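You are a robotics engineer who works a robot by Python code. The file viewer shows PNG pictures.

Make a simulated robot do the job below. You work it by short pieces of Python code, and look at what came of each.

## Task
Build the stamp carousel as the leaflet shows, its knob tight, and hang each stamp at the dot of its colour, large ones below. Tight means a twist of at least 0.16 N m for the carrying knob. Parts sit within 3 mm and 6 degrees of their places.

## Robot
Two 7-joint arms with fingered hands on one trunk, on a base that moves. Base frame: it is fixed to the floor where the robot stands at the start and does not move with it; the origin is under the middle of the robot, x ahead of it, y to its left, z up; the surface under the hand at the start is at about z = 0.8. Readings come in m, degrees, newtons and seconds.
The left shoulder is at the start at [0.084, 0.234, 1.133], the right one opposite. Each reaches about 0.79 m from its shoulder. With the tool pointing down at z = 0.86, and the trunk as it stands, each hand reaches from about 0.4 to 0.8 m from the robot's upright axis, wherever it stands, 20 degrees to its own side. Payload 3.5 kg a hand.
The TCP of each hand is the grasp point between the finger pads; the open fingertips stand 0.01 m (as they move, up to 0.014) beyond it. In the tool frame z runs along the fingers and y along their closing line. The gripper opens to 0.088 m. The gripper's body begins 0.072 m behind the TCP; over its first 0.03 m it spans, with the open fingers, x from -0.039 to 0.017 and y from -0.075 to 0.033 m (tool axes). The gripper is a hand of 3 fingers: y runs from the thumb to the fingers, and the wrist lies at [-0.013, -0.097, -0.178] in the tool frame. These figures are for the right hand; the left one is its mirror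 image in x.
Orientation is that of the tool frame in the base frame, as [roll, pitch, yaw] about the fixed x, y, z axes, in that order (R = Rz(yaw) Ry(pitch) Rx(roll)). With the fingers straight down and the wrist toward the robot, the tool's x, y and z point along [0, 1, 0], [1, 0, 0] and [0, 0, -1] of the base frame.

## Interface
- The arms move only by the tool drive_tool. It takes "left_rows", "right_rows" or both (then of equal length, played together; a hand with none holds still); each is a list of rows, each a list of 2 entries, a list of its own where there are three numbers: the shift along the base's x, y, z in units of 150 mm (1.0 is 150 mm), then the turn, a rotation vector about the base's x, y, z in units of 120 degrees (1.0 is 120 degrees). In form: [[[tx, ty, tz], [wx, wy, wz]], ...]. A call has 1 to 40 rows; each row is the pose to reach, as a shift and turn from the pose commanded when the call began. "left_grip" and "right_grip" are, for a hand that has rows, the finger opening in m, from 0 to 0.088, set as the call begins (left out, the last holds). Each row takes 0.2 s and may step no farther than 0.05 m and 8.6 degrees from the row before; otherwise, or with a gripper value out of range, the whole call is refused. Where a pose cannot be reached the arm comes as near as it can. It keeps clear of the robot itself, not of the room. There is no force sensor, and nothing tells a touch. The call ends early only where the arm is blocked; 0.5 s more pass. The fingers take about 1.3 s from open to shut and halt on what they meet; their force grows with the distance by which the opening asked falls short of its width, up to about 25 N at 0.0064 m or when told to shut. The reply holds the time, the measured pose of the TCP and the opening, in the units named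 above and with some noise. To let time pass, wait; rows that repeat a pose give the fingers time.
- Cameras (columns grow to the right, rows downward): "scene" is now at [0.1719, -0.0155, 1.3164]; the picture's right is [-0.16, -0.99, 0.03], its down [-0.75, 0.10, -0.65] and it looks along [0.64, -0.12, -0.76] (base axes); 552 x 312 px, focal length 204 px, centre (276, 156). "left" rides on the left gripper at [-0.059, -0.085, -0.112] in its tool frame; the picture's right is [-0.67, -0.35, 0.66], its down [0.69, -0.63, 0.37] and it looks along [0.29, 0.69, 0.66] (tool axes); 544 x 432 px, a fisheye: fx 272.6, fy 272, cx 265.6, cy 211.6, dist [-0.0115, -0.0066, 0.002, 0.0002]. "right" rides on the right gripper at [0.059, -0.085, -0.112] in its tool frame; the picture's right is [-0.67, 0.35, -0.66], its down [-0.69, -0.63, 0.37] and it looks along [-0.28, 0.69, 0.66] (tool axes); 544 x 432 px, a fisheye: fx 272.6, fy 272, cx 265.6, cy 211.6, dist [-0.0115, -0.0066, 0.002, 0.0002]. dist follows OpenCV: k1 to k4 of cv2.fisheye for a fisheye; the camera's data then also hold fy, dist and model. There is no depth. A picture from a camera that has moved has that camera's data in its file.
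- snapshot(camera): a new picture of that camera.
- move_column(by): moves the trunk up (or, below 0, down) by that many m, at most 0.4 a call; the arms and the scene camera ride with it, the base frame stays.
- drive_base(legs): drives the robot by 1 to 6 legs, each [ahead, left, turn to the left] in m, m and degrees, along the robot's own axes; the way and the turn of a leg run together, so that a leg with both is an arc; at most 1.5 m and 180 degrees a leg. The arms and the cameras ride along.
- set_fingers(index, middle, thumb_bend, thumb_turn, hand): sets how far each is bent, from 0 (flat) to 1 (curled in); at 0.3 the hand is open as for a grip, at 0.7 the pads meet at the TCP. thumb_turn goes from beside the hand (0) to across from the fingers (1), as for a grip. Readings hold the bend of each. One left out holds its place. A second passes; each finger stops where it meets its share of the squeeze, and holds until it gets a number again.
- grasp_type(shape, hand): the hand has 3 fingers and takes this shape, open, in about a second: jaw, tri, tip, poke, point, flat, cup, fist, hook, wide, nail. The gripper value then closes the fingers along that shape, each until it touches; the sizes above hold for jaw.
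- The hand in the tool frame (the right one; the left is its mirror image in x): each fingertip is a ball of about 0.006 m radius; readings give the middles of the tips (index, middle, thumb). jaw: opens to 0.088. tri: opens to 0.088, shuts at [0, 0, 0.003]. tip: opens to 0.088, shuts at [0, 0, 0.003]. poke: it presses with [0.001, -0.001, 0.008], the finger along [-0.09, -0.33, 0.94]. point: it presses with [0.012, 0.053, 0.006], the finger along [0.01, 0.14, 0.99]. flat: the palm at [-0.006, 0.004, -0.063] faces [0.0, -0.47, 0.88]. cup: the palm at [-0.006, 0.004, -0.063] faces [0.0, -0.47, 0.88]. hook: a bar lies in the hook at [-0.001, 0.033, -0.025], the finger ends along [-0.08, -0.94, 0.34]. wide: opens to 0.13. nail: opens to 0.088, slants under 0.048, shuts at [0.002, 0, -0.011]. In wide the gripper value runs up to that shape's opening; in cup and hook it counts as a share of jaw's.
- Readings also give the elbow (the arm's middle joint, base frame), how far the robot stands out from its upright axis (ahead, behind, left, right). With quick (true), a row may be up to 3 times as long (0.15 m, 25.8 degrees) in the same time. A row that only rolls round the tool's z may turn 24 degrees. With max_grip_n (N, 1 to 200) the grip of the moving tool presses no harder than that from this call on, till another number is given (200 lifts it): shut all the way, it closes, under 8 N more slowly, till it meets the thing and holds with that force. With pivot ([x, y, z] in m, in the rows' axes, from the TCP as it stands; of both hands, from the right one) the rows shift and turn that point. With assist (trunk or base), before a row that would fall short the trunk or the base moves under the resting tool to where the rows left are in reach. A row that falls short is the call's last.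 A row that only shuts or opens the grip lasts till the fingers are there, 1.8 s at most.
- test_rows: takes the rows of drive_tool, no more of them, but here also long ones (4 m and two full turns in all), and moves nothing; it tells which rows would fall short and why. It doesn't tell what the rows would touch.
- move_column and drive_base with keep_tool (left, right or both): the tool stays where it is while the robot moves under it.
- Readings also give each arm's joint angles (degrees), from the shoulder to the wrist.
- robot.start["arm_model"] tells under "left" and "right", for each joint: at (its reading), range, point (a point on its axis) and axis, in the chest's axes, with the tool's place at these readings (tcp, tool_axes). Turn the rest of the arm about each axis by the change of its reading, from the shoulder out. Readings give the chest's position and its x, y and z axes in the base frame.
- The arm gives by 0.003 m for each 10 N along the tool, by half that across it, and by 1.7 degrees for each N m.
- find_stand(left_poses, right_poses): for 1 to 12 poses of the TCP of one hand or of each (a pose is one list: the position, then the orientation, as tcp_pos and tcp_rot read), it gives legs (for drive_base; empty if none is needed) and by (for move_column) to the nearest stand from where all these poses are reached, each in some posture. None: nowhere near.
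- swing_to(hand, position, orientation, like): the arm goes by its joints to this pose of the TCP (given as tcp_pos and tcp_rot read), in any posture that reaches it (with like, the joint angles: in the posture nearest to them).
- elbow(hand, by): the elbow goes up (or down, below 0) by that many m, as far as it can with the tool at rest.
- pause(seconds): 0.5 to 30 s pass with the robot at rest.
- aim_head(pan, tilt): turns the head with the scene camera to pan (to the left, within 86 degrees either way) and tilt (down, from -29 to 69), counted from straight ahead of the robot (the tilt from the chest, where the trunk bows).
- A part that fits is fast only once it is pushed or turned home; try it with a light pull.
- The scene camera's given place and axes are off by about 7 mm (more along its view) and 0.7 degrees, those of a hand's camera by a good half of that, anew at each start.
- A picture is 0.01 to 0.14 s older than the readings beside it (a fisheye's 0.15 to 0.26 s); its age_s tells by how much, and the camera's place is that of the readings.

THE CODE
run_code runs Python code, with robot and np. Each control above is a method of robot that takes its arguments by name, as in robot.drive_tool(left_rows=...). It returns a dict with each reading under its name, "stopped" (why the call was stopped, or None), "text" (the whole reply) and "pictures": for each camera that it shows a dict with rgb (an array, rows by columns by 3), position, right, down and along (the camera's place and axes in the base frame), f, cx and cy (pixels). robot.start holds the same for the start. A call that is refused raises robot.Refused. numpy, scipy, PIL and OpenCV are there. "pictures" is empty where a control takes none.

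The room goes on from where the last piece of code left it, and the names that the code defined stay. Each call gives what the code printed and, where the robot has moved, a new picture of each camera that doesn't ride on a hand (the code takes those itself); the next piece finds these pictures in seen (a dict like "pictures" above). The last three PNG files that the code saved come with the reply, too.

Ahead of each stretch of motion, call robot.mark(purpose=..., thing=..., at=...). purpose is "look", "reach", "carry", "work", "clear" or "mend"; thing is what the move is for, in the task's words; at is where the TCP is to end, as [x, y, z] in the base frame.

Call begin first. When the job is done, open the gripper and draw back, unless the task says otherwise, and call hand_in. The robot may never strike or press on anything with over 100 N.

Request:
begin()

```text
The code runs in /workdir/runs/start0.
t: 0.0
left_tcp_pos: [0.5225, 0.0834, 1.09]
left_tcp_rot: [-179.8, -0.1, 90.0]
left_opening: 0.0878
left_shape: jaw
left_bend: [0.3, 0.3, 0.3, 0.97]
left_fingertips: [[-0.0051, 0.0489, 0.0025], [0.0087, 0.0502, 0.003], [-0.0002, -0.05, 0.0011]]
left_joint angles: [94.0, 48.5, -48.7, 108.3, 109.5, -128.2, 117.1]
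left_elbow: [0.3613, 0.3558, 1.162]
right_tcp_pos: [0.4023, -0.2738, 1.048]
right_tcp_rot: [-179.9, 0.1, 90.0]
right_opening: 0.0874
right_shape: jaw
right_bend: [0.3, 0.3, 0.3, 0.97]
right_fingertips: [[0.0052, 0.0493, 0.002], [-0.0091, 0.05, 0.0028], [-0.001, -0.0504, 0.0013]]
right_joint angles: [44.4, 83.4, -3.3, 139.8, 115.6, -116.3, 100.0]
right_elbow: [0.1823, -0.5192, 1.1193]
trunk travel left (down, up): [-0.2, 0.255]
robot x, y, heading: [0.0008, 0.0005, -0.4]
stands out: [0.587, 0.23, 0.421, 0.591]
chest position: [0.026, -0.0006, 1.1203]
chest axes: [[0.9847, 0.0001, -0.174], [0.0, 1.0, 0.0008], [0.174, -0.0008, 0.9847]]
head pan, tilt: [-9.1, 39.4]
at 0 s; pictures: scene
```

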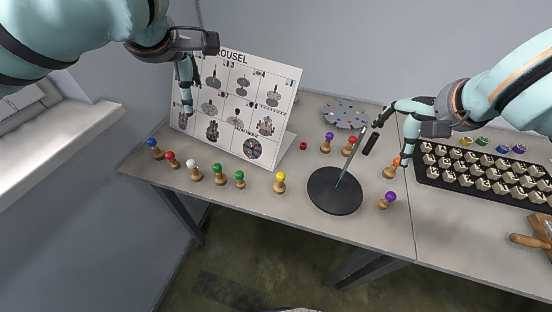

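```python
from PIL import Image
import cv2, json
print(robot.start.keys())
print({k:(v if k not in('pictures',) else None) for k,v in robot.start.items() if k not in ('text',)})
def save(p,name,s=3,crop=None):
    im=Image.fromarray(p['rgb'])
    if crop: im=im.crop(crop)
    im=im.resize((int(im.width*s),int(im.height*s)),Image.LANCZOS); im.save(name)
P={}
for c in ['scene','left','right']:
    r=robot.snapshot(camera=c); P[c]=r['pictures'][c]
    print({k:v for k,v in P[c].items() if k!='rgb'})
    save(P[c],c+'.png',3 if c=='scene' else 2)
```

```text
dict_keys(['stopped', 'text', 't', 'left_tcp_pos', 'left_tcp_rot', 'left_opening', 'left_shape', 'left_bend', 'left_fingertips', 'left_joint angles', 'left_elbow', 'right_tcp_pos', 'right_tcp_rot', 'right_opening', 'right_shape', 'right_bend', 'right_fingertips', 'right_joint angles', 'right_elbow', 'trunk travel left (down, up)', 'robot x, y, heading', 'stands out', 'chest position', 'chest axes', 'head pan, tilt', 'pictures', 'arm_model'])
{'stopped': None, 't': 0.0, 'left_tcp_pos': [0.5225, 0.0834, 1.09], 'left_tcp_rot': [-179.8, -0.1, 90.0], 'left_opening': 0.0878, 'left_shape': 'jaw', 'left_bend': [0.3, 0.3, 0.3, 0.97], 'left_fingertips': [[-0.0051, 0.0489, 0.0025], [0.0087, 0.0502, 0.003], [-0.0002, -0.05, 0.0011]], 'left_joint angles': [94.0, 48.5, -48.7, 108.3, 109.5, -128.2, 117.1], 'left_elbow': [0.3613, 0.3558, 1.162], 'right_tcp_pos': [0.4023, -0.2738, 1.048], 'right_tcp_rot': [-179.9, 0.1, 90.0], 'right_opening': 0.0874, 'right_shape': 'jaw', 'right_bend': [0.3, 0.3, 0.3, 0.97], 'right_fingertips': [[0.0052, 0.0493, 0.002], [-0.0091, 0.05, 0.0028], [-0.001, -0.0504, 0.0013]], 'right_joint angles': [44.4, 83.4, -3.3, 139.8, 115.6, -116.3, 100.0], 'right_elbow': [0.1823, -0.5192, 1.1193], 'trunk travel left (down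, up)': [-0.2, 0.255], 'robot x, y, heading': [0.0008, 0.0005, -0.4], 'stands out': [0.587, 0.23, 0.421, 0.591], 'chest position': [0.026, -0.0006, 1.1203], 'chest axes': [[0.9847, 0.0001, -0.174], [0.0, 1.0, 0.0008], [0.174, -0.0008, 0.9847]], 'head pan, tilt': [-9.1, 39.4], 'pictures': None, 'arm_model': {'left': {'at': [94.04, 48.54, -48.74, 108.33, 109.49, -128.18, 117.1], 'range': [[-66.0, 170.0], [-23.0, 147.0], [-147.0, 147.0], [2.0, 144.0], [-164.0, 164.0], [-164.0, 164.0], [-172.0, 172.0]], 'point': [[0.0362, 0.1739, 0.0006], [0.056, 0.235, 0.021], [0.1329, 0.2783, 0.0403], [0.3223, 0.3558, 0.0988], [0.3539, 0.2769, 0.1433], [0.365, 0.0971, 0.2164], [0.4053, 0.0971, 0.179]], 'axis': [[0.0008, -0.9556, -0.2947], [-0.0736, -0.294, 0.953], [-0.8513, -0.4792, -0.2136], [0.3979, -0.3244, -0.8582], [-0.057, 0.9249, -0.376], [-0.8909, 0.3943, -0.2254], [-0.7332, 0.0006, 0.68]], 'slides': [False, False, False, False, False, False, False], 'tcp': [0.4917, 0.0843, 0.0584], 'tool_axes': [[0.0, 1.0, -0.0009], [0.9843, 0.0002, 0.1763], [0.1763, -0.0009, -0.9843]]}, 'right': {'at': [44.41, 83.41, -3.27, 139.84, 115.64, -116.29, 100.04], 'range': [[-66.0, 170.0], [-23.0, 147.0], [-147.0, 147.0], [2.0, 144.0], [-164.0, 164.0], [-164.0, 164.0], [-172.0, 172.0]], 'point': [[0.0362, -0.1721, 0.0009], [0.0501, -0.2378, 0.0064], [0.0756, -0.3245, 0.0061], [0.1566, -0.5204, 0.0236], [0.2028, -0.4536, 0.0746], [0.2546, -0.2837, 0.1537], [0.2949, -0.2838, 0.1163]], 'axis': [[-0.0011, -0.9551, 0.2963], [-0.7123, -0.2072, -0.6706], [0.282, -0.9594, -0.0031], [-0.6011, -0.1792, 0.7788], [0.2667, 0.8737, 0.4069], [0.9468, 0.151, 0.2843], [0.7328, -0.0006, -0.6805]], 'slides': [False, False, False, False, False, False, False], 'tcp': [0.3812, -0.2712, -0.0043], 'tool_axes': [[0.0001, 1.0, -0.0008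], [0.9845, 0.0001, 0.1757], [0.1757, -0.0008, -0.9844]]}}}
{'position': array([ 0.1719, -0.0155,  1.3164]), 'right': array([-0.1553, -0.9875,  0.0266]), 'down': array([-0.7522,  0.1008, -0.6512]), 'along': array([ 0.6404, -0.1212, -0.7584]), 'f': 203.9, 'cx': 276.0, 'cy': 156.0, 'age_s': 0.039}
{'position': array([0.4371, 0.0225, 1.2043]), 'right': array([-0.3492, -0.6698, -0.6553]), 'down': array([-0.6299,  0.6856, -0.365 ]), 'along': array([ 0.6938,  0.2852, -0.6613]), 'f': 272.6, 'cx': 265.6, 'cy': 211.6, 'fy': 272.0, 'dist': array([-0.0115, -0.0066,  0.002 ,  0.0002]), 'model': 'fisheye', 'age_s': 0.218}
{'position': array([ 0.3177, -0.2154,  1.1597]), 'right': array([ 0.3502, -0.6702,  0.6544]), 'down': array([-0.6297, -0.6857, -0.3652]), 'along': array([ 0.6934, -0.2842, -0.6621]), 'f': 272.6, 'cx': 265.6, 'cy': 211.6, 'fy': 272.0, 'dist': array([-0.0115, -0.0066,  0.002 ,  0.0002]), 'model': 'fisheye', 'age_s': 0.189}
at 0 s; pictures: scene.png, left.png, right.png
```

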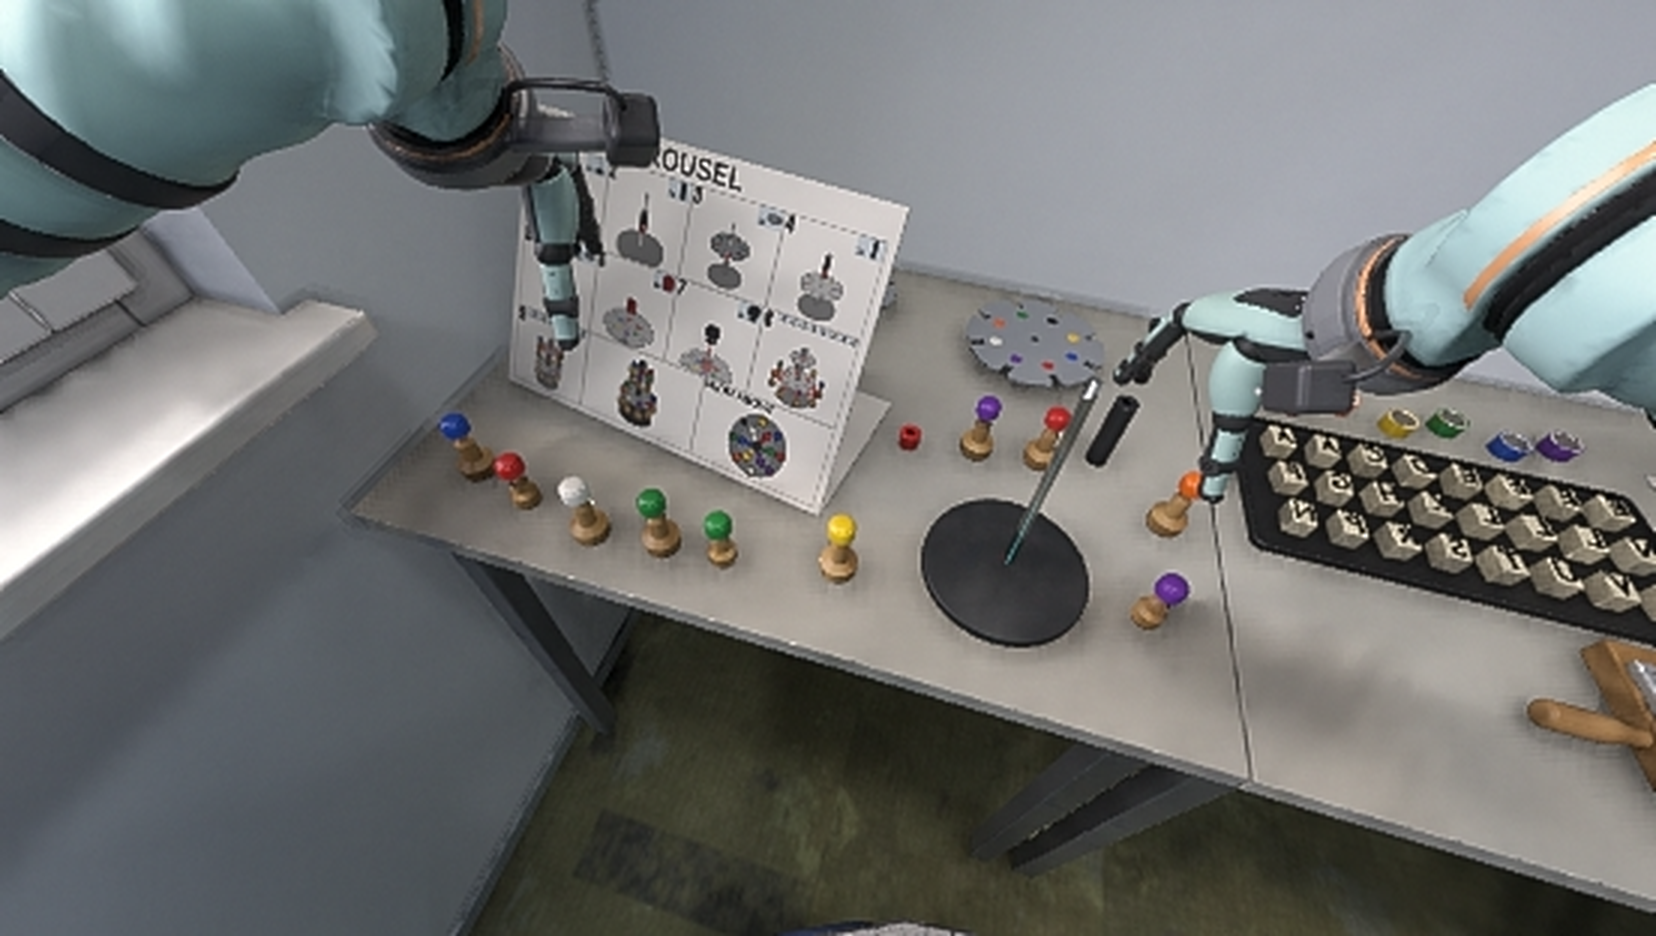

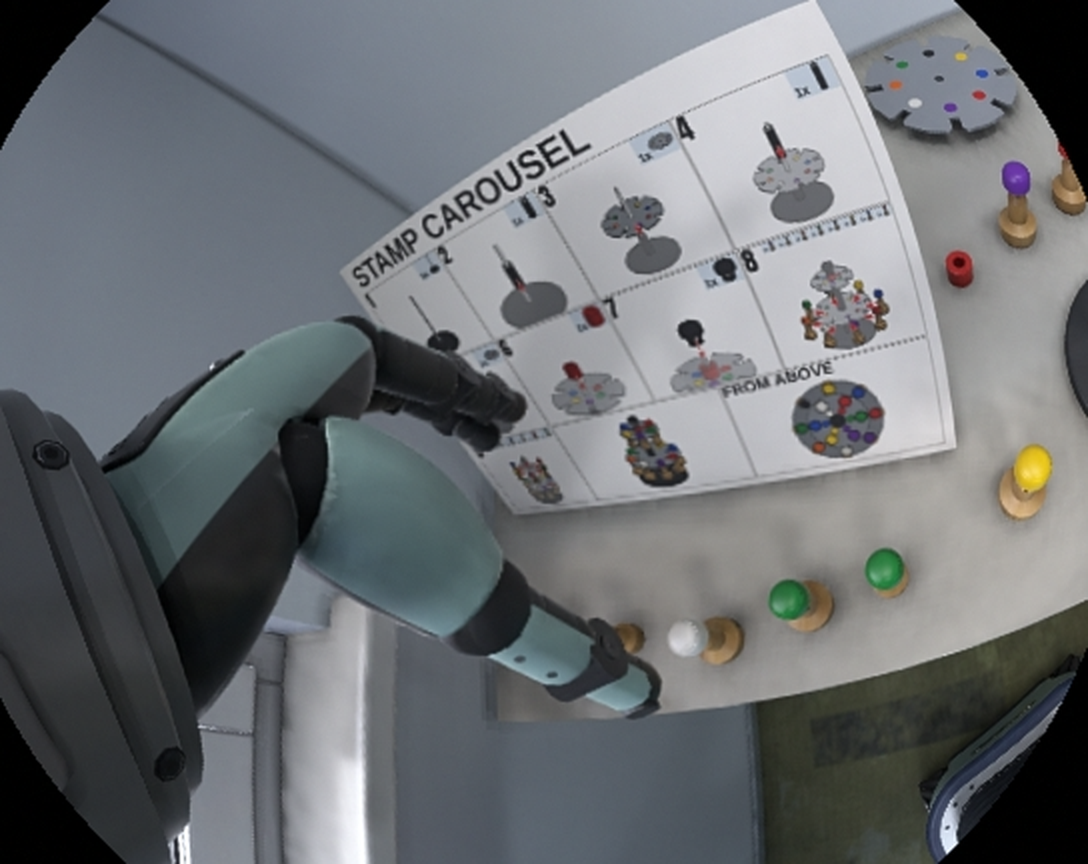

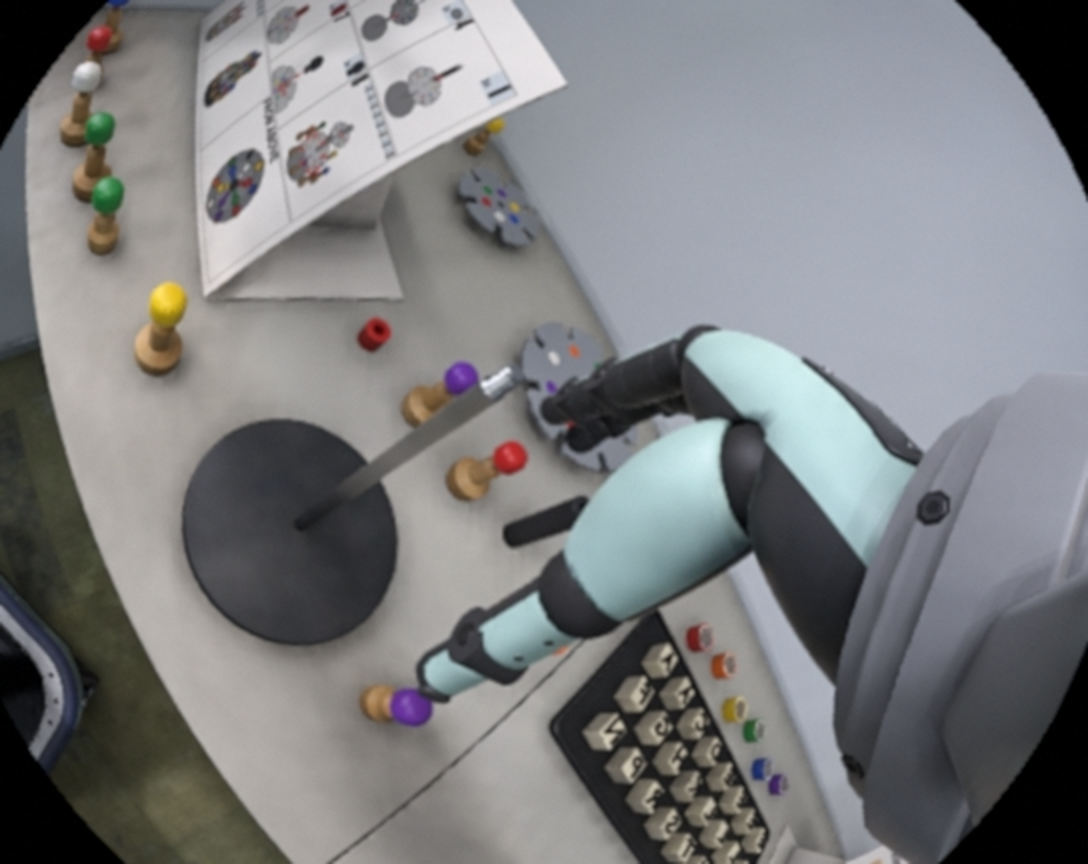

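```python
from scipy.spatial.transform import Rotation as Rot
def snap(c,n=6):
    ps=[robot.snapshot(camera=c)['pictures'][c] for i in range(n)]
    p=dict(ps[-1]); p['rgb']=np.mean([q['rgb'].astype(float) for q in ps],0).round().astype(np.uint8)
    for k in ['position','right','down','along']: p[k]=np.mean([q[k] for q in ps],0)
    return p
def camR(p):
    M=np.array([p['right'],p['down'],p['along']]).T
    u,s,vt=np.linalg.svd(M); return u@vt
def ray(p,u,v):
    if p.get('model')=='fisheye':
        x=(u-p['cx'])/p['f']; y=(v-p['cy'])/p['fy']; td=np.hypot(x,y); k=p['dist']; t=td
        for i in range(12):
            t=td/(1+k[0]*t**2+k[1]*t**4+k[2]*t**6+k[3]*t**8)
        d=np.array([np.sin(t)*x/max(td,1e-9),np.sin(t)*y/max(td,1e-9),np.cos(t)])
    else:
        d=np.array([(u-p['cx'])/p['f'],(v-p['cy'])/p['f'],1.]); d/=np.linalg.norm(d)
    return camR(p)@d
def proj(p,X):
    X=np.asarray(X,float); c=(X-p['position'])@camR(p)
    if p.get('model')=='fisheye':
        r=np.hypot(c[...,0],c[...,1]); t=np.arctan2(r,c[...,2]); k=p['dist']
        td=t*(1+k[0]*t**2+k[1]*t**4+k[2]*t**6+k[3]*t**8); r=np.maximum(r,1e-9)
        return np.stack([p['cx']+p['f']*td*c[...,0]/r,p['cy']+p['fy']*td*c[...,1]/r],-1)
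    return np.stack([p['cx']+p['f']*c[...,0]/c[...,2],p['cy']+p['f']*c[...,1]/c[...,2]],-1)
def onz(p,u,v,z):
    d=ray(p,u,v); return p['position']+d*(z-p['position'][2])/d[2]
def tri(obs):
    A=np.zeros((3,3));b=np.zeros(3)
    for p,u,v in obs:
        d=ray(p,u,v);M=np.eye(3)-np.outer(d,d);A+=M;b+=M@p['position']
    X=np.linalg.solve(A,b)
    return X,[np.round(proj(p,X)-[u,v],1) for p,u,v in obs]
def plane_img(p,O,ex,ey,w,h,res):
    xs=np.arange(int(w/res))*res; ys=np.arange(int(h/res))*res
    X=np.asarray(O)[None,None]+xs[None,:,None]*np.asarray(ex)+ys[:,None,None]*np.asarray(ey)
    uv=proj(p,X).astype(np.float32)
    return cv2.remap(p['rgb'],uv[...,0],uv[...,1],cv2.INTER_CUBIC)
P0={c:snap(c,10) for c in ['scene','left','right']}
save(P0['left'],'a.png',5,(160,0,490,270))
save(P0['scene'],'b.png',6,(270,80,440,230))
save(P0['right'],'c.png',4,(160,30,400,330))
```

```text
at 0 s; pictures: a.png, b.png, c.png
```

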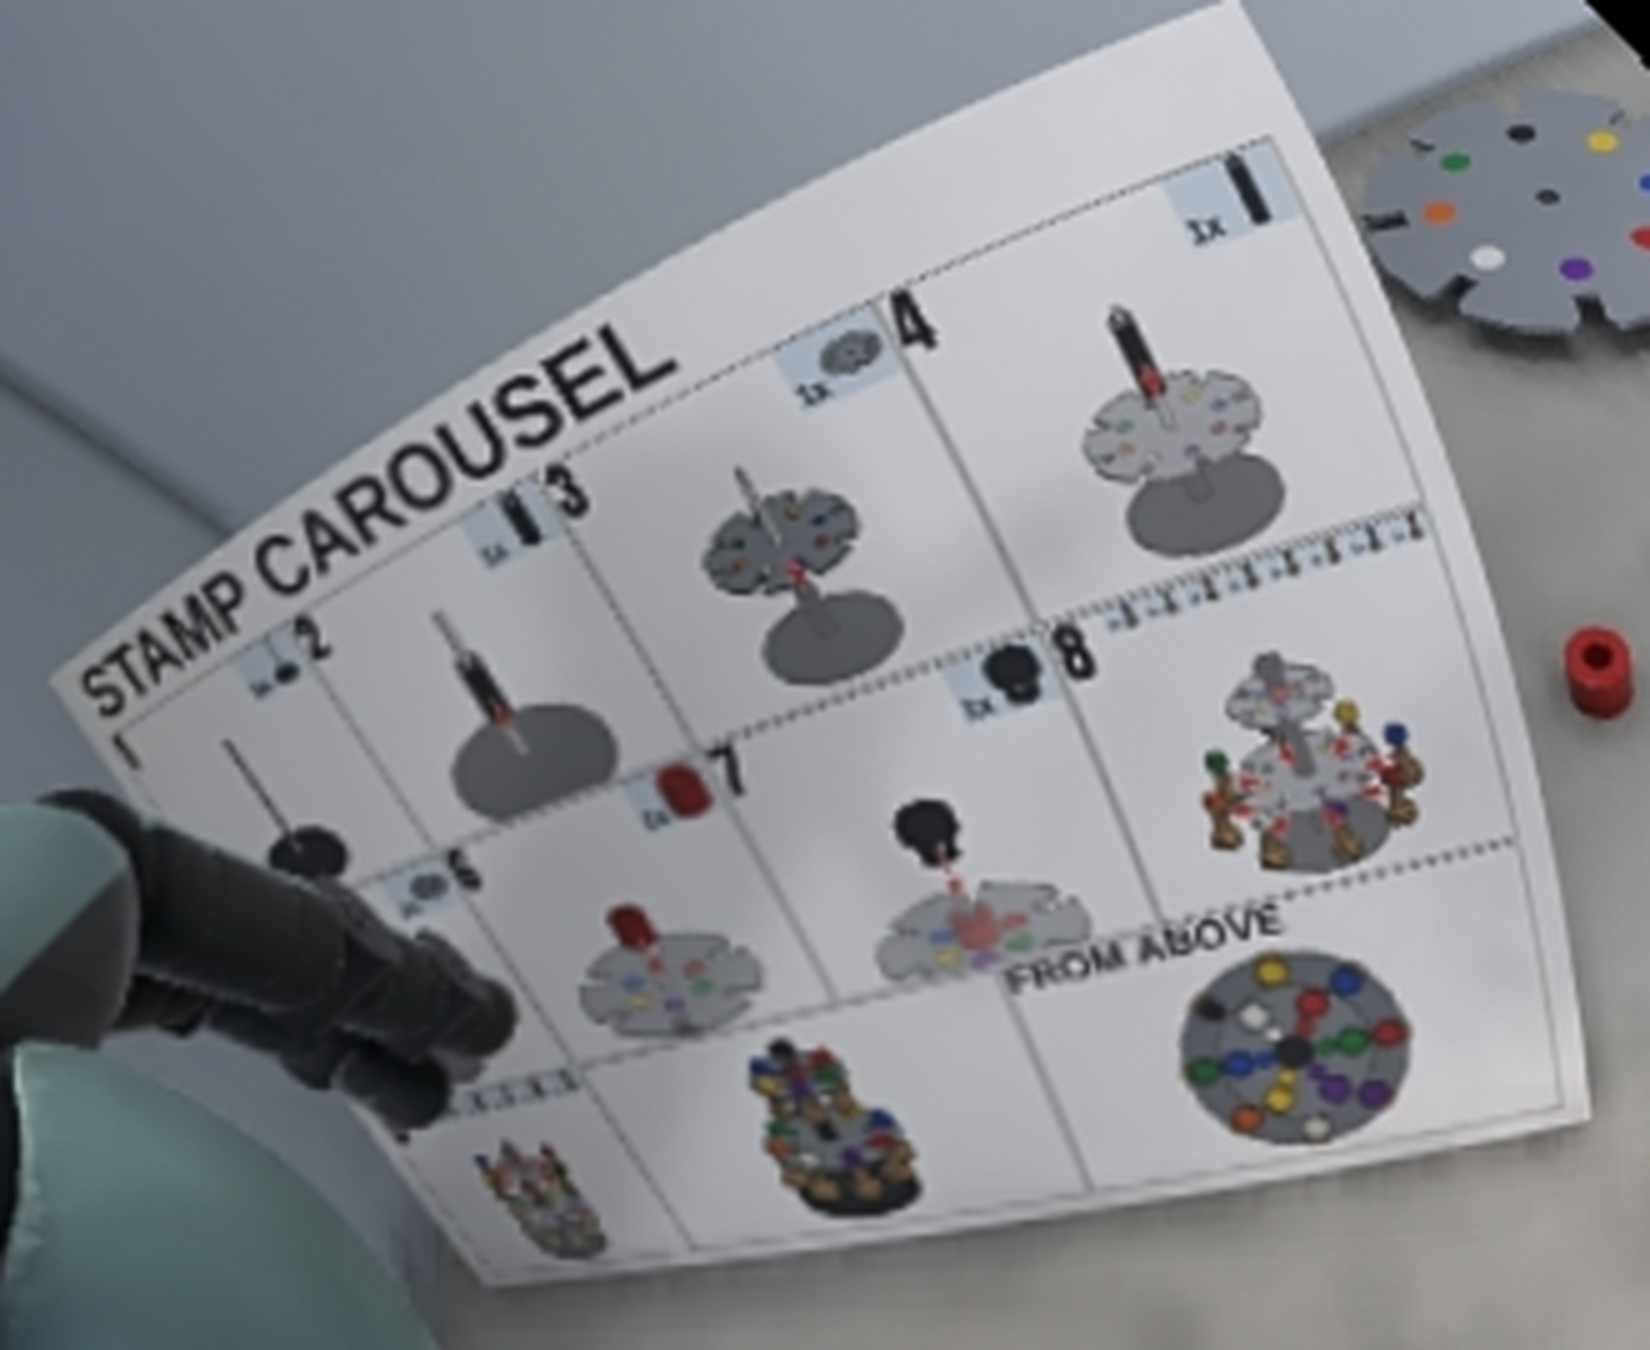

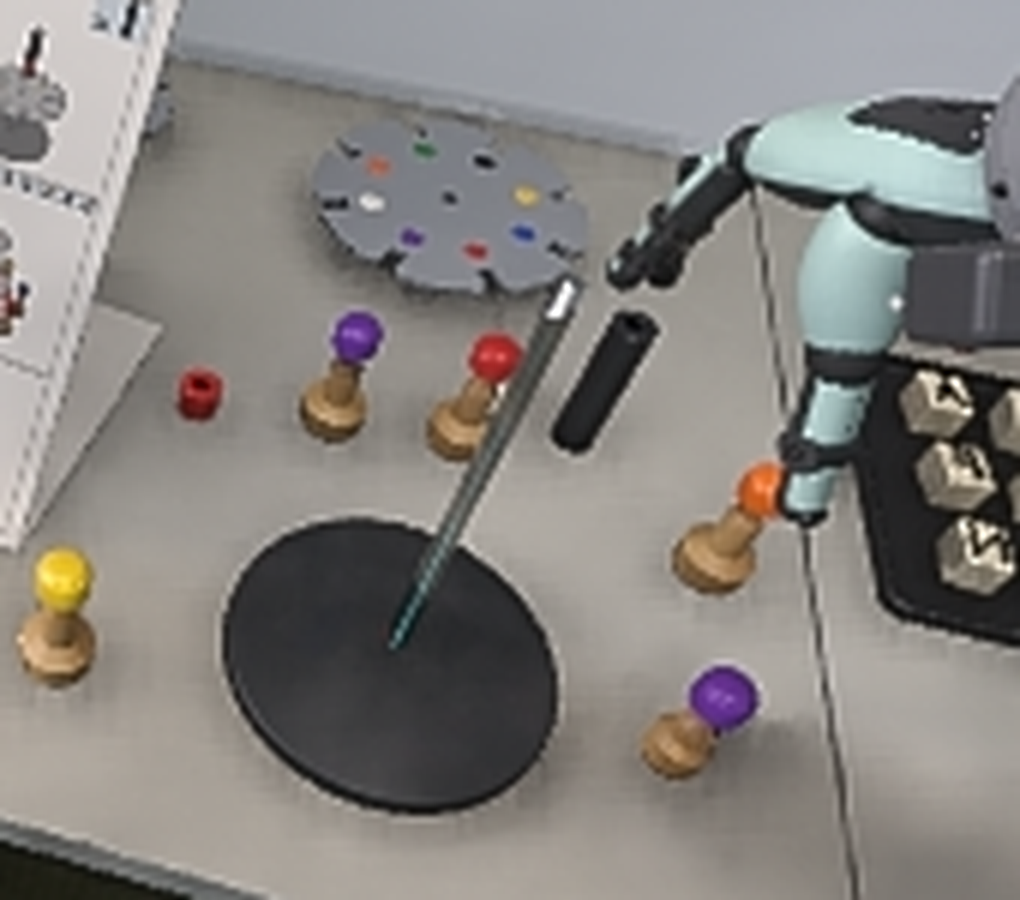

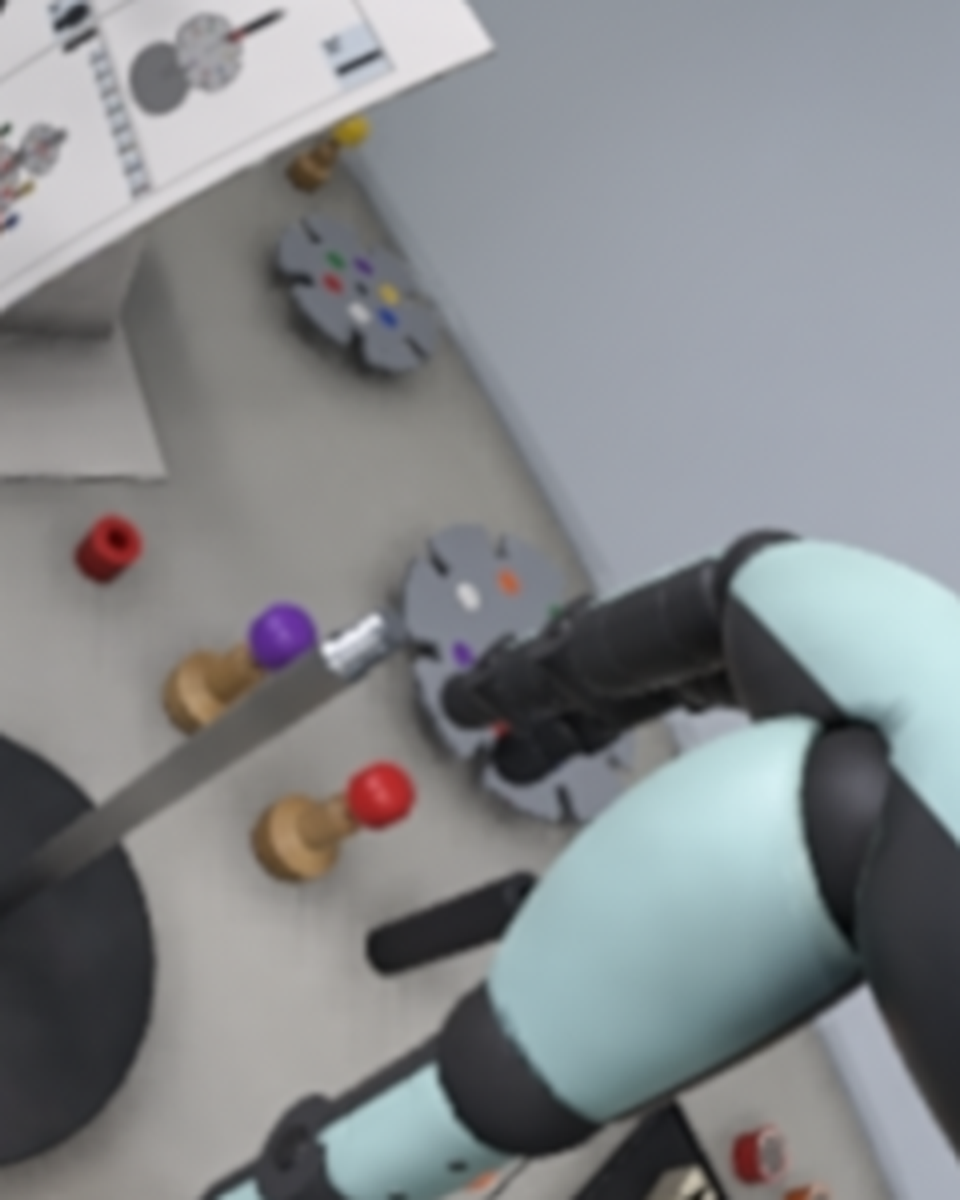

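```python
S,L,R=P0['scene'],P0['left'],P0['right']
def c2(x,y,crop,s): return (crop[0]+(x+0.5)/s-0.5, crop[1]+(y+0.5)/s-0.5)
cS=lambda x,y:c2(x,y,(270,80),6); cL=lambda x,y:c2(x,y,(160,0),5); cR=lambda x,y:c2(x,y,(160,30),4)
print('red sleeve top',tri([(S,*cS(201,383)),(L,*cL(1597,655)),(R,*cR(116,538))]))
print('white dot',tri([(S,*cS(371,202)),(L,*cL(1487,258)),(R,*cR(468,596))]))
print('orange dot',tri([(S,*cS(378,166)),(L,*cL(1439,212)),(R,*cR(508,582))]))
print('purple ball',tri([(S,*cS(357,337)),(L,1015/2,178/2),(R,*cR(283,636))]))
print('red ball',tri([(S,*cS(494,358)),(R,*cR(381,794))]))
print('yellow ball',tri([(S,*cS(62,577)),(L,1032/2,466/2),(R,168/2,303/2)]))
print('green small ball',tri([(S,718/3,524/3),(L,885/2,569/2),(R,107/2,194/2)]))
print('green large ball',tri([(S,651/3,503/3),(L,789/2,599/2),(R,99/2,128/2)]))
print('post foot',tri([(S,*cS(396,646)),(R,301/2,523/2)]))
print('post top',tri([(S,*cS(570,280)),(R,*cR(397,630))]))
print('leaflet br',tri([(S,817/3,514/3),(L,*cL(1588,1120)),(R,207/2,295/2)]))
print('leaflet tr',tri([(S,909/3,208/3),(L,*cL(1236,0)),(R,*cR(492,46))]))
print('leaflet bl',tri([(S,510/3,379/3),(L,*cL(487,1285))]))
for n,p in P0.items():
    im=plane_img(p,[0.95,0.6,0.8],[0,-1,0],[-1,0,0],1.3,0.75,0.001)
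    Image.fromarray(im).save(n+'_top.png')
```

```text
red sleeve top (array([ 0.6211902 , -0.19611857,  0.82574215]), [array([1.5, 1.6]), array([-1.5, -0.7]), array([ 0.1, -3. ])])
white dot (array([ 0.76159298, -0.34136786,  0.83011234]), [array([0.9, 1.3]), array([-0.9, -0.2]), array([ 0.6, -2. ])])
orange dot (array([ 0.79649387, -0.35757868,  0.83115828]), [array([0.8, 1.3]), array([-0.8,  0. ]), array([ 0.9, -1.9])])
purple ball (array([ 0.60185393, -0.26827359,  0.87273605]), [array([1.2, 1.2]), array([-1.1, -0.8]), array([-0.3, -2.4])])
red ball (array([ 0.59608268, -0.34437419,  0.8551716 ]), [array([0.1, 0.8]), array([ 1. , -1.2])])
yellow ball (array([ 0.4733716 , -0.09146511,  0.86829417]), [array([2.2, 1.8]), array([-2.5, -2.5]), array([-1.9, -3.9])])
green small ball (array([0.49936388, 0.01684496, 0.85489499]), [array([1.8, 2.4]), array([-2.2, -3.1]), array([-0.8, -3.7])])
green large ball (array([0.52449969, 0.0756281 , 0.86321031]), [array([1.7, 2.6]), array([-2.4, -3. ]), array([-0.3, -3.4])])
post foot (array([ 0.46072019, -0.25447579,  0.80178562]), [array([0.3, 0.4]), array([ 0.3, -1. ])])
post top (array([ 0.46006766, -0.25477655,  1.03846679]), [array([-0.1,  1. ]), array([ 2.3, -1.7])])
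leaflet br (array([ 0.53485862, -0.08043696,  0.80667695]), [array([1.8, 1.7]), array([-2.2, -2.8]), array([-1.9, -2.8])])
leaflet tr (array([ 0.65383234, -0.16823637,  1.06552466]), [array([0.3, 2.1]), array([-1.3,  0.6]), array([ 3.2, -2.1])])
leaflet bl (array([0.74623226, 0.24253434, 0.8453775 ]), [array([1.2, 0.5]), array([-2. ,  0.6])])
at 0 s; pictures: scene_top.png, left_top.png, right_top.png
```

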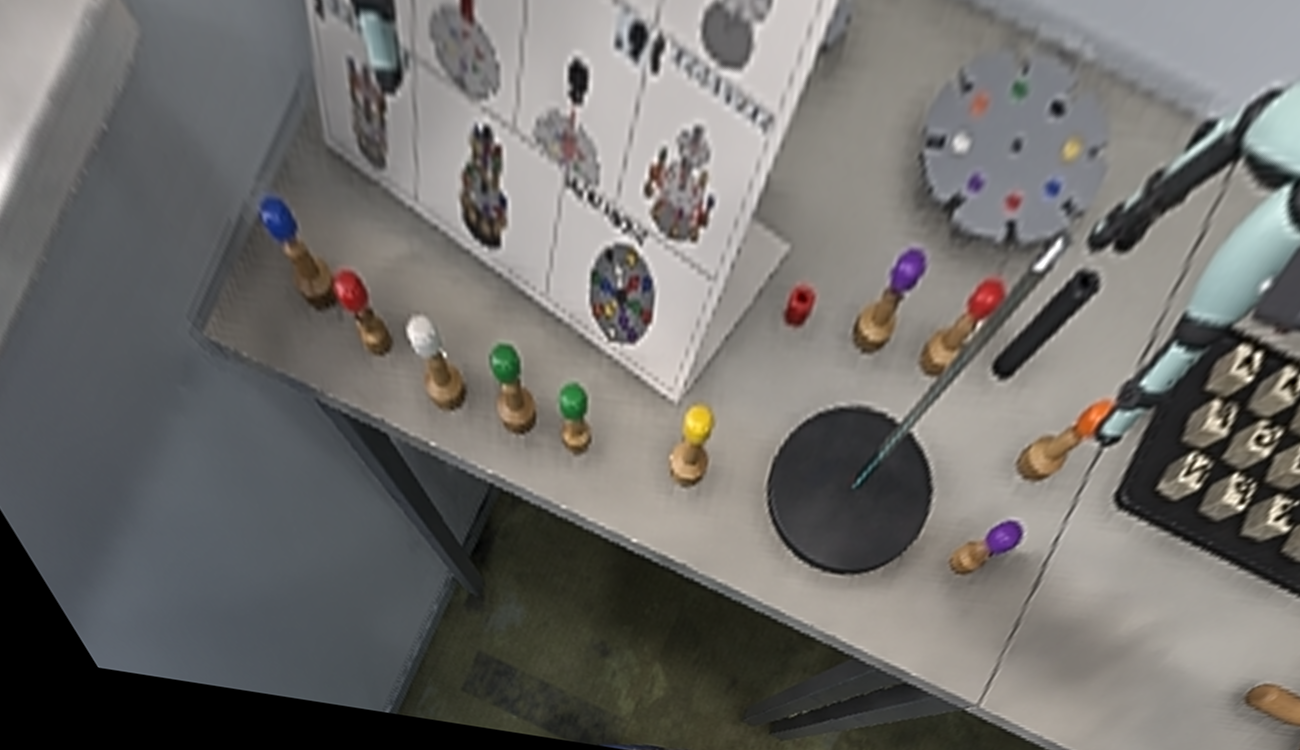

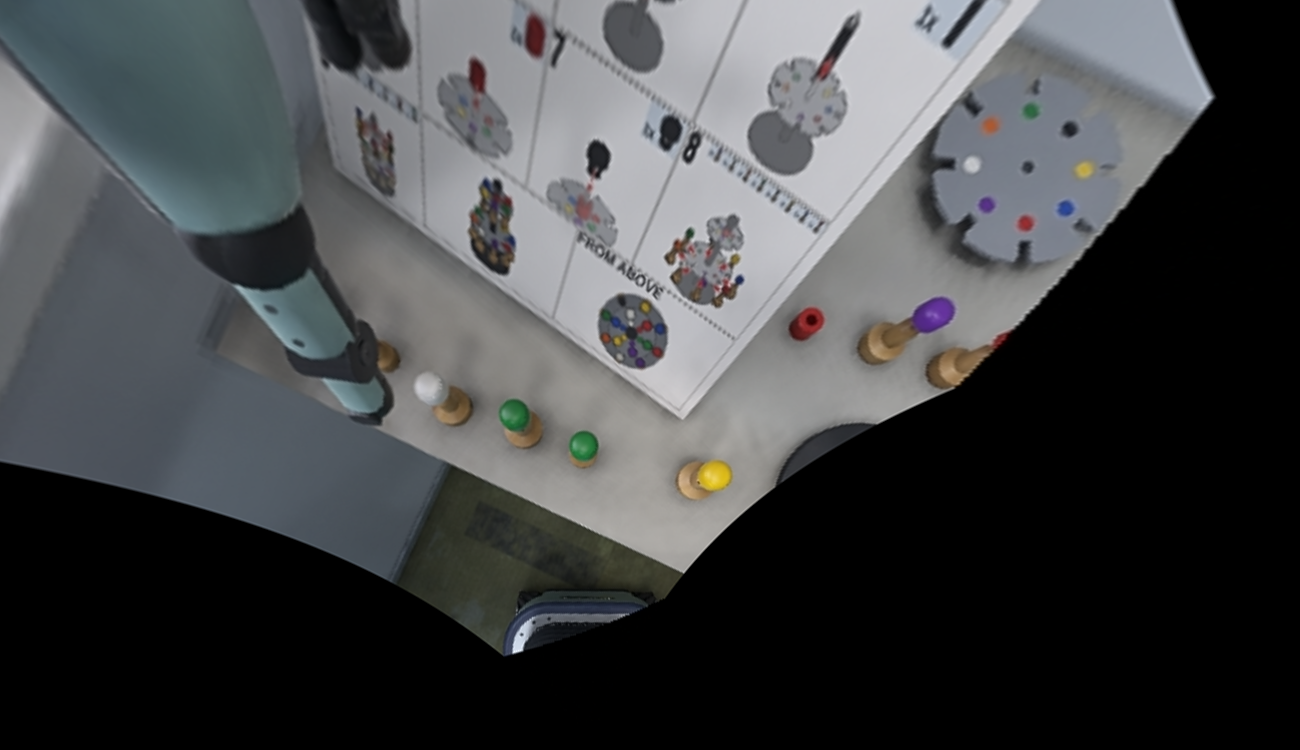

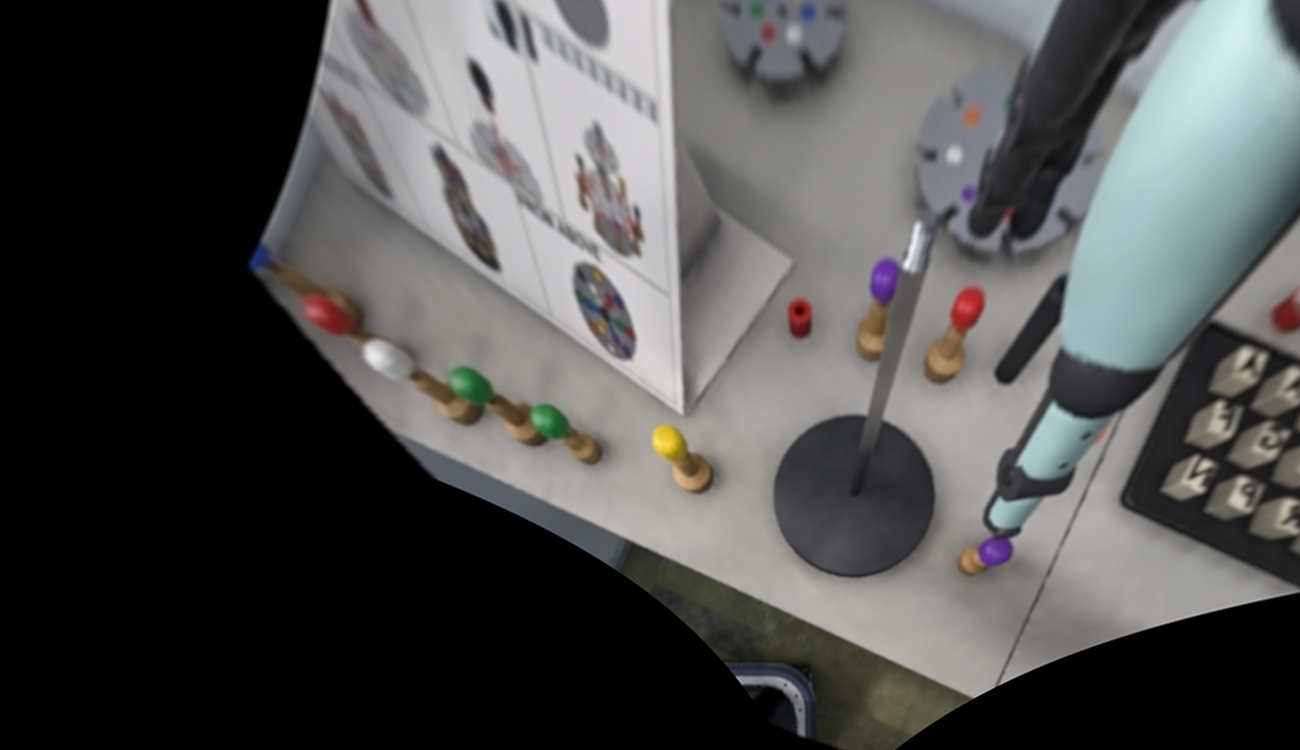

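```python
def rect_leaf(p,pts,W=1900,H=1400):
    # pts: tl,tr,br,bl pixels
    D=np.array([ray(p,*q) for q in pts]); c=D.mean(0); c/=np.linalg.norm(c)
    a=np.cross(c,[0,0,1.]);a/=np.linalg.norm(a);b=np.cross(c,a)
    n=np.array([[d@a/(d@c),d@b/(d@c)] for d in D],np.float32)
    Hm=cv2.getPerspectiveTransform(np.float32([[0,0],[W,0],[W,H],[0,H]]),n)
    g=np.stack(np.meshgrid(np.arange(W),np.arange(H)),-1).astype(np.float32)
    m=cv2.perspectiveTransform(g,Hm)
    X=p['position']+m[...,:1]*a+m[...,1:]*b+c
    uv=proj(p,X).astype(np.float32)
    return cv2.remap(p['rgb'],uv[...,0],uv[...,1],cv2.INTER_LANCZOS4)
im=rect_leaf(L,[cL(48,682),cL(1236,-3),cL(1588,1120),cL(487,1285)])
Image.fromarray(im).save('a.png')
```

```text
at 0 s; pictures: a.png
```

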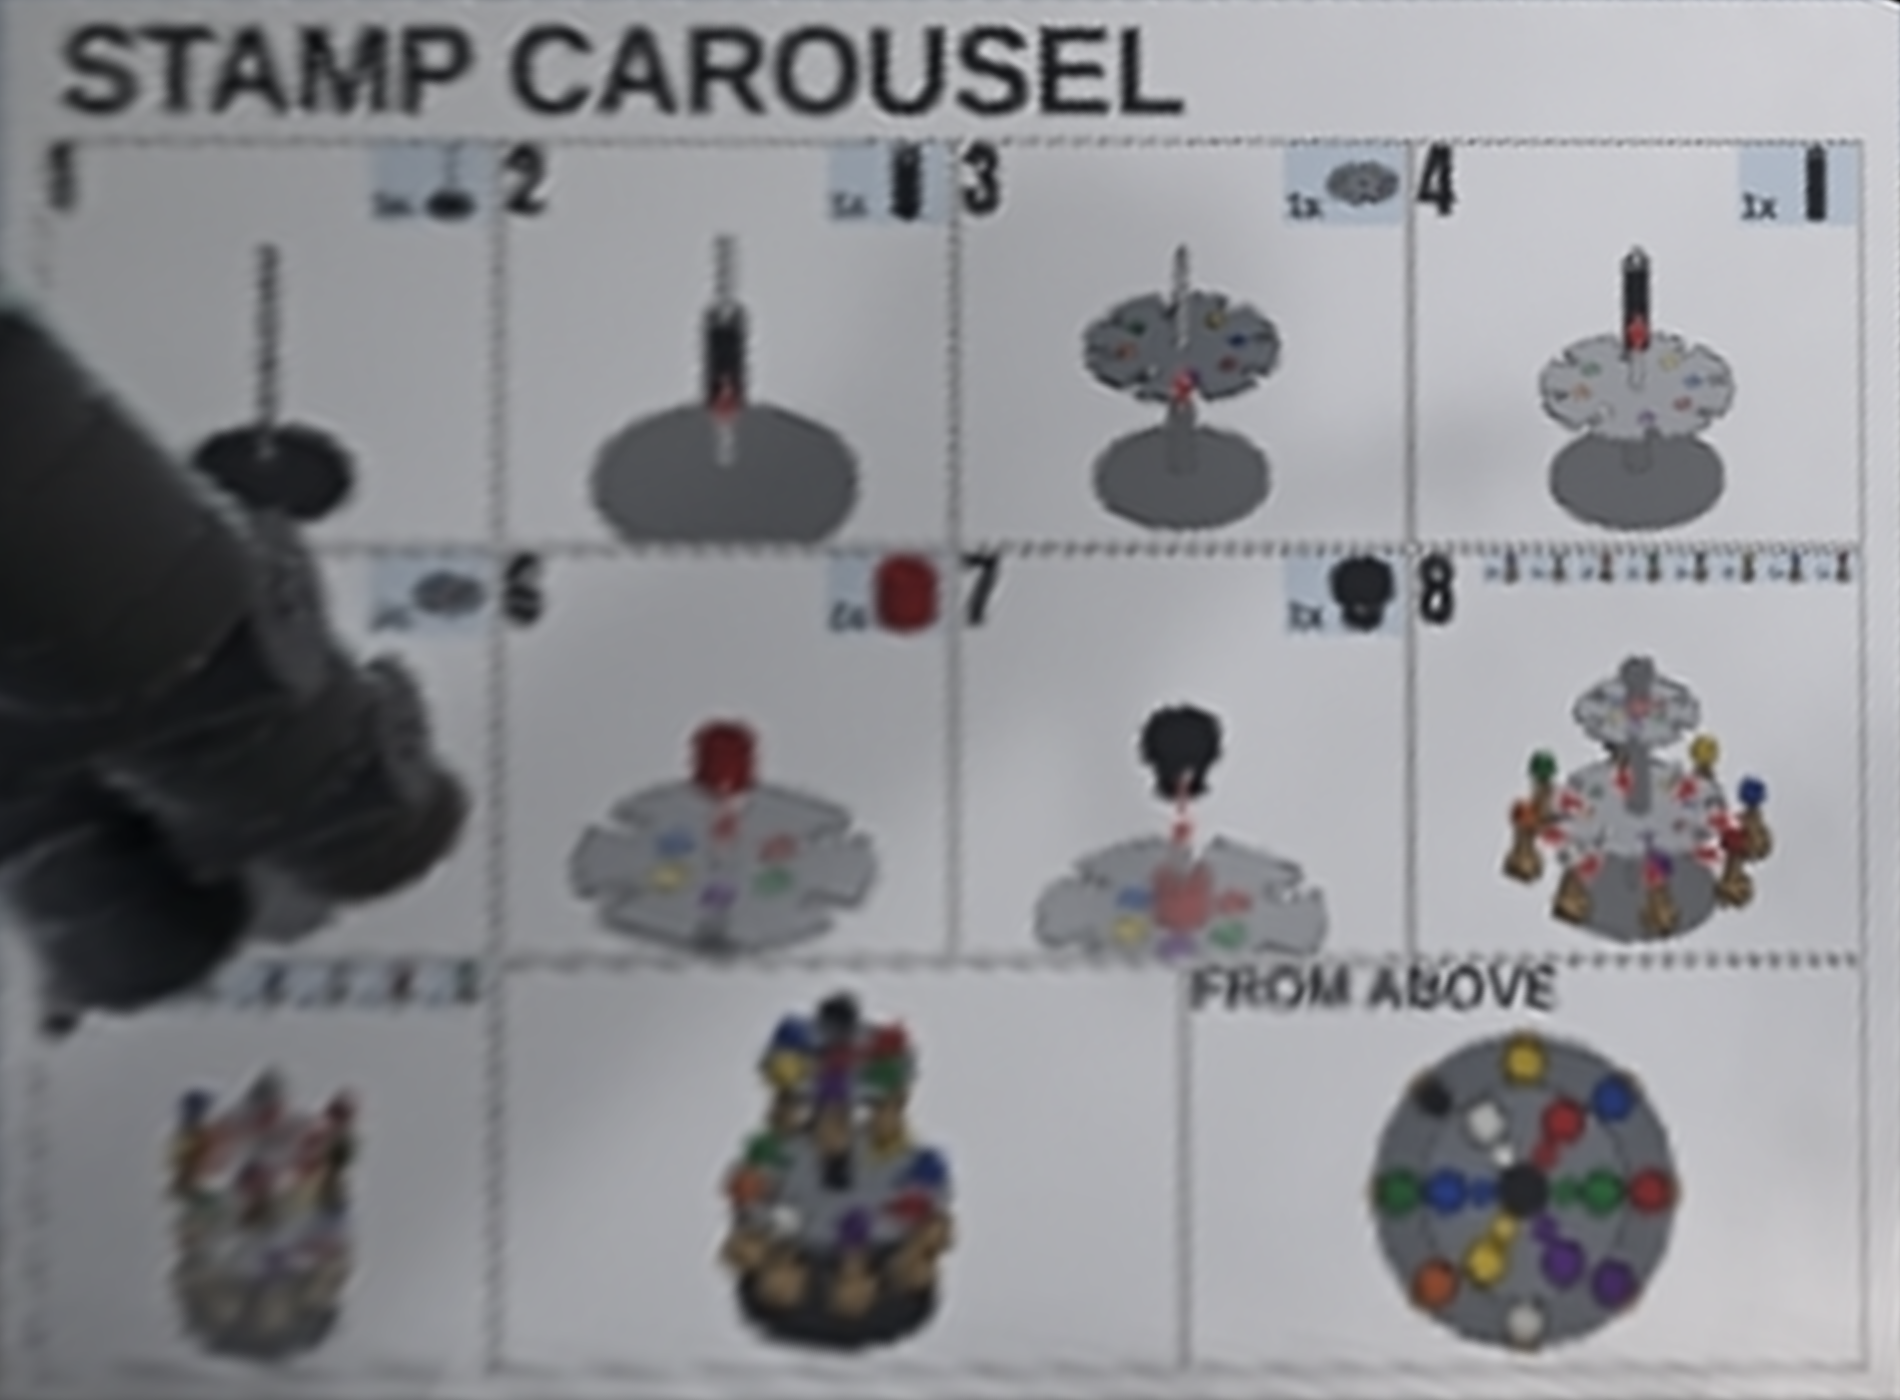

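```python
from scipy.spatial.transform import Slerp
np.set_printoptions(precision=4,suppress=True,linewidth=160)
b=onz(S,*cS(572,437),0.797); print('sleeve foot',b)
for z in (0.87,0.89,0.90,0.91): print(z,onz(S,*cS(636,324),z))
def RE(e): return Rot.from_euler('xyz',e,degrees=True)
def down(h,tilt=0,side=0):
    # fingers down, heading h (direction thumb->fingers); tilt>0: fingers swing forward (away from wrist side)
    return Rot.from_euler('z',h,degrees=True)*Rot.from_euler('x',side,degrees=True)*Rot.from_euler('y',-tilt,degrees=True)*RE([180,0,90])
ST={'r':robot.start}
CMD={}
def sync(r=None,hands=('left','right')):
    r=r or ST['r']
    for h in hands: CMD[h]=(np.array(r[h+'_tcp_pos'],float),RE(r[h+'_tcp_rot']))
sync()
def rd(r,hands=('left','right')):
    ST['r']=r
    if r.get('stopped'): print('STOPPED:',r['stopped'])
    for h in hands:
        print(h,'t',r['t'],r[h+'_tcp_pos'],r[h+'_tcp_rot'],'open',r[h+'_opening'],'J',r[h+'_joint angles'],'elb',r[h+'_elbow'])
def path(p0,R0,wps,v=0.04,w=7.5,blend=0.03,ease=True,n=None):
    # wps: list of (pos,Rot or None[,v]); returns list of (pos,Rot)
    ps=[np.array(p0,float)];Rs=[R0];vs=[]
    for q in wps:
        ps.append(np.array(q[0],float));Rs.append(q[1] if q[1] is not None else Rs[-1]);vs.append(q[2] if len(q)>2 else v)
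    T=[max(np.linalg.norm(ps[i+1]-ps[i])/vs[i],np.degrees((Rs[i+1]*Rs[i].inv()).magnitude())/w,1e-3) for i in range(len(vs))]
    t=np.r_[0,np.cumsum(T)]; sl=Slerp(t,Rot.concatenate(Rs)); ps=np.array(ps)
    tot=t[-1]
    if ease and tot>2.0:
        N=n or int(np.ceil(tot+1.5)); 
        wts=np.ones(N); wts[0]=0.45; wts[-1]=0.35
        if N>3: wts[1]=0.9; wts[-2]=0.8
        s=np.cumsum(wts)/wts.sum()*tot
    else:
        N=n or max(1,int(np.ceil(tot-1e-6))); s=np.arange(1,N+1)/N*tot
    s=np.clip(s,0,tot)
    return [(np.array([np.interp(x,t,ps[:,k]) for k in range(3)]),sl(x)) for x in s]
def torows(h,poses):
    p0,R0=CMD[h]
    return [[list(map(float,(p-p0)/0.15)),list(map(float,(Rq*R0.inv()).as_rotvec(degrees=True)/120))] for p,Rq in poses]
def test(h,wps,**k):
    poses=path(*CMD[h],wps,**k)
    if len(poses)>40: poses=poses[::-2][::-1]
    r=robot.test_rows(**{h+'_rows':torows(h,poses)}); print(r['text'][:700]); return r
def play(h,poses,grip=None,quiet=False,**kw):
    while poses:
        part,poses=poses[:40],poses[40:]
        a={h+'_rows':torows(h,part)}
        if grip is not None: a[h+'_grip']=float(grip)
        r=robot.drive_tool(**a,**kw); ST['r']=r
        CMD[h]=part[-1]
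        err=np.array(r[h+'_tcp_pos'])-part[-1][0]; ea=np.degrees((RE(r[h+'_tcp_rot'])*part[-1][1].inv()).magnitude())
        if r.get('stopped'):
            print(r['text']); sync(r,(h,)); return r
    if not quiet: rd(r,(h,)); print('  err mm',np.round(err*1000,1),'deg',round(ea,2))
    return r
def go(h,wps,grip=None,v=0.04,w=7.5,ease=True,quiet=False,hold=0,**kw):
    poses=path(*CMD[h],wps,v=v,w=w,ease=ease); poses+= [poses[-1]]*hold
    return play(h,poses,grip,quiet,**kw)
print(down(0).as_euler('xyz',degrees=True),down(0,20).as_matrix())
r=test('right',[([0.41,-0.29,1.10],down(8)),([0.66,-0.34,1.11],down(50))])
print(r.keys())
```

```text
sleeve foot [ 0.5857 -0.4065  0.797 ]
0.87 [ 0.6007 -0.4226  0.87  ]
0.89 [ 0.5815 -0.4044  0.89  ]
0.9 [ 0.5719 -0.3953  0.9   ]
0.91 [ 0.5622 -0.3861  0.91  ]
[180.   0.  90.] [[ 0.      0.9397  0.342 ]
 [ 1.     -0.     -0.    ]
 [ 0.      0.342  -0.9397]]
every row is in reach
right fingertips at the last pose, as now bent (base frame): [[0.687, -0.298, 1.11], [0.699, -0.306, 1.109], [0.628, -0.377, 1.111]]
dict_keys(['stopped', 'text', 'every row is in reach', 'right fingertips at the last pose, as now bent (base frame)', 'pictures'])
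at 0 s; pictures: scene
```

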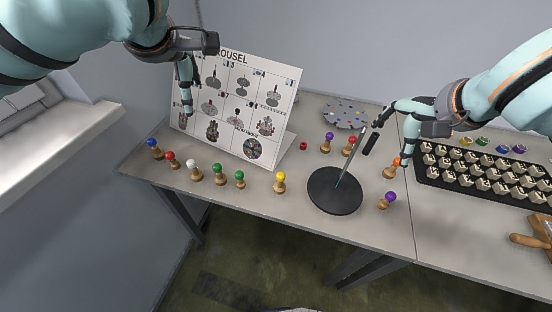

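```python
robot.mark(purpose='look',thing='carousel parts behind the leaflet',at=[0.66,-0.34,1.11])
r=go('right',[([0.41,-0.29,1.10],down(8)),([0.66,-0.34,1.11],down(50))])
P1={c:snap(c,6) for c in ['scene','right']}
save(P1['right'],'a.png',3)
```

```text
right t 3.3 [0.6581, -0.3378, 1.1122] [179.9, -0.1, 139.9] open 0.0875 J [89.6, 46.0, -3.9, 38.7, 105.8, -126.2, -2.4] elb [0.3549, -0.3654, 1.1545]
  err mm [-1.9  2.2  2.2] deg 0.17
at 3 s; pictures: scene, a.png
```

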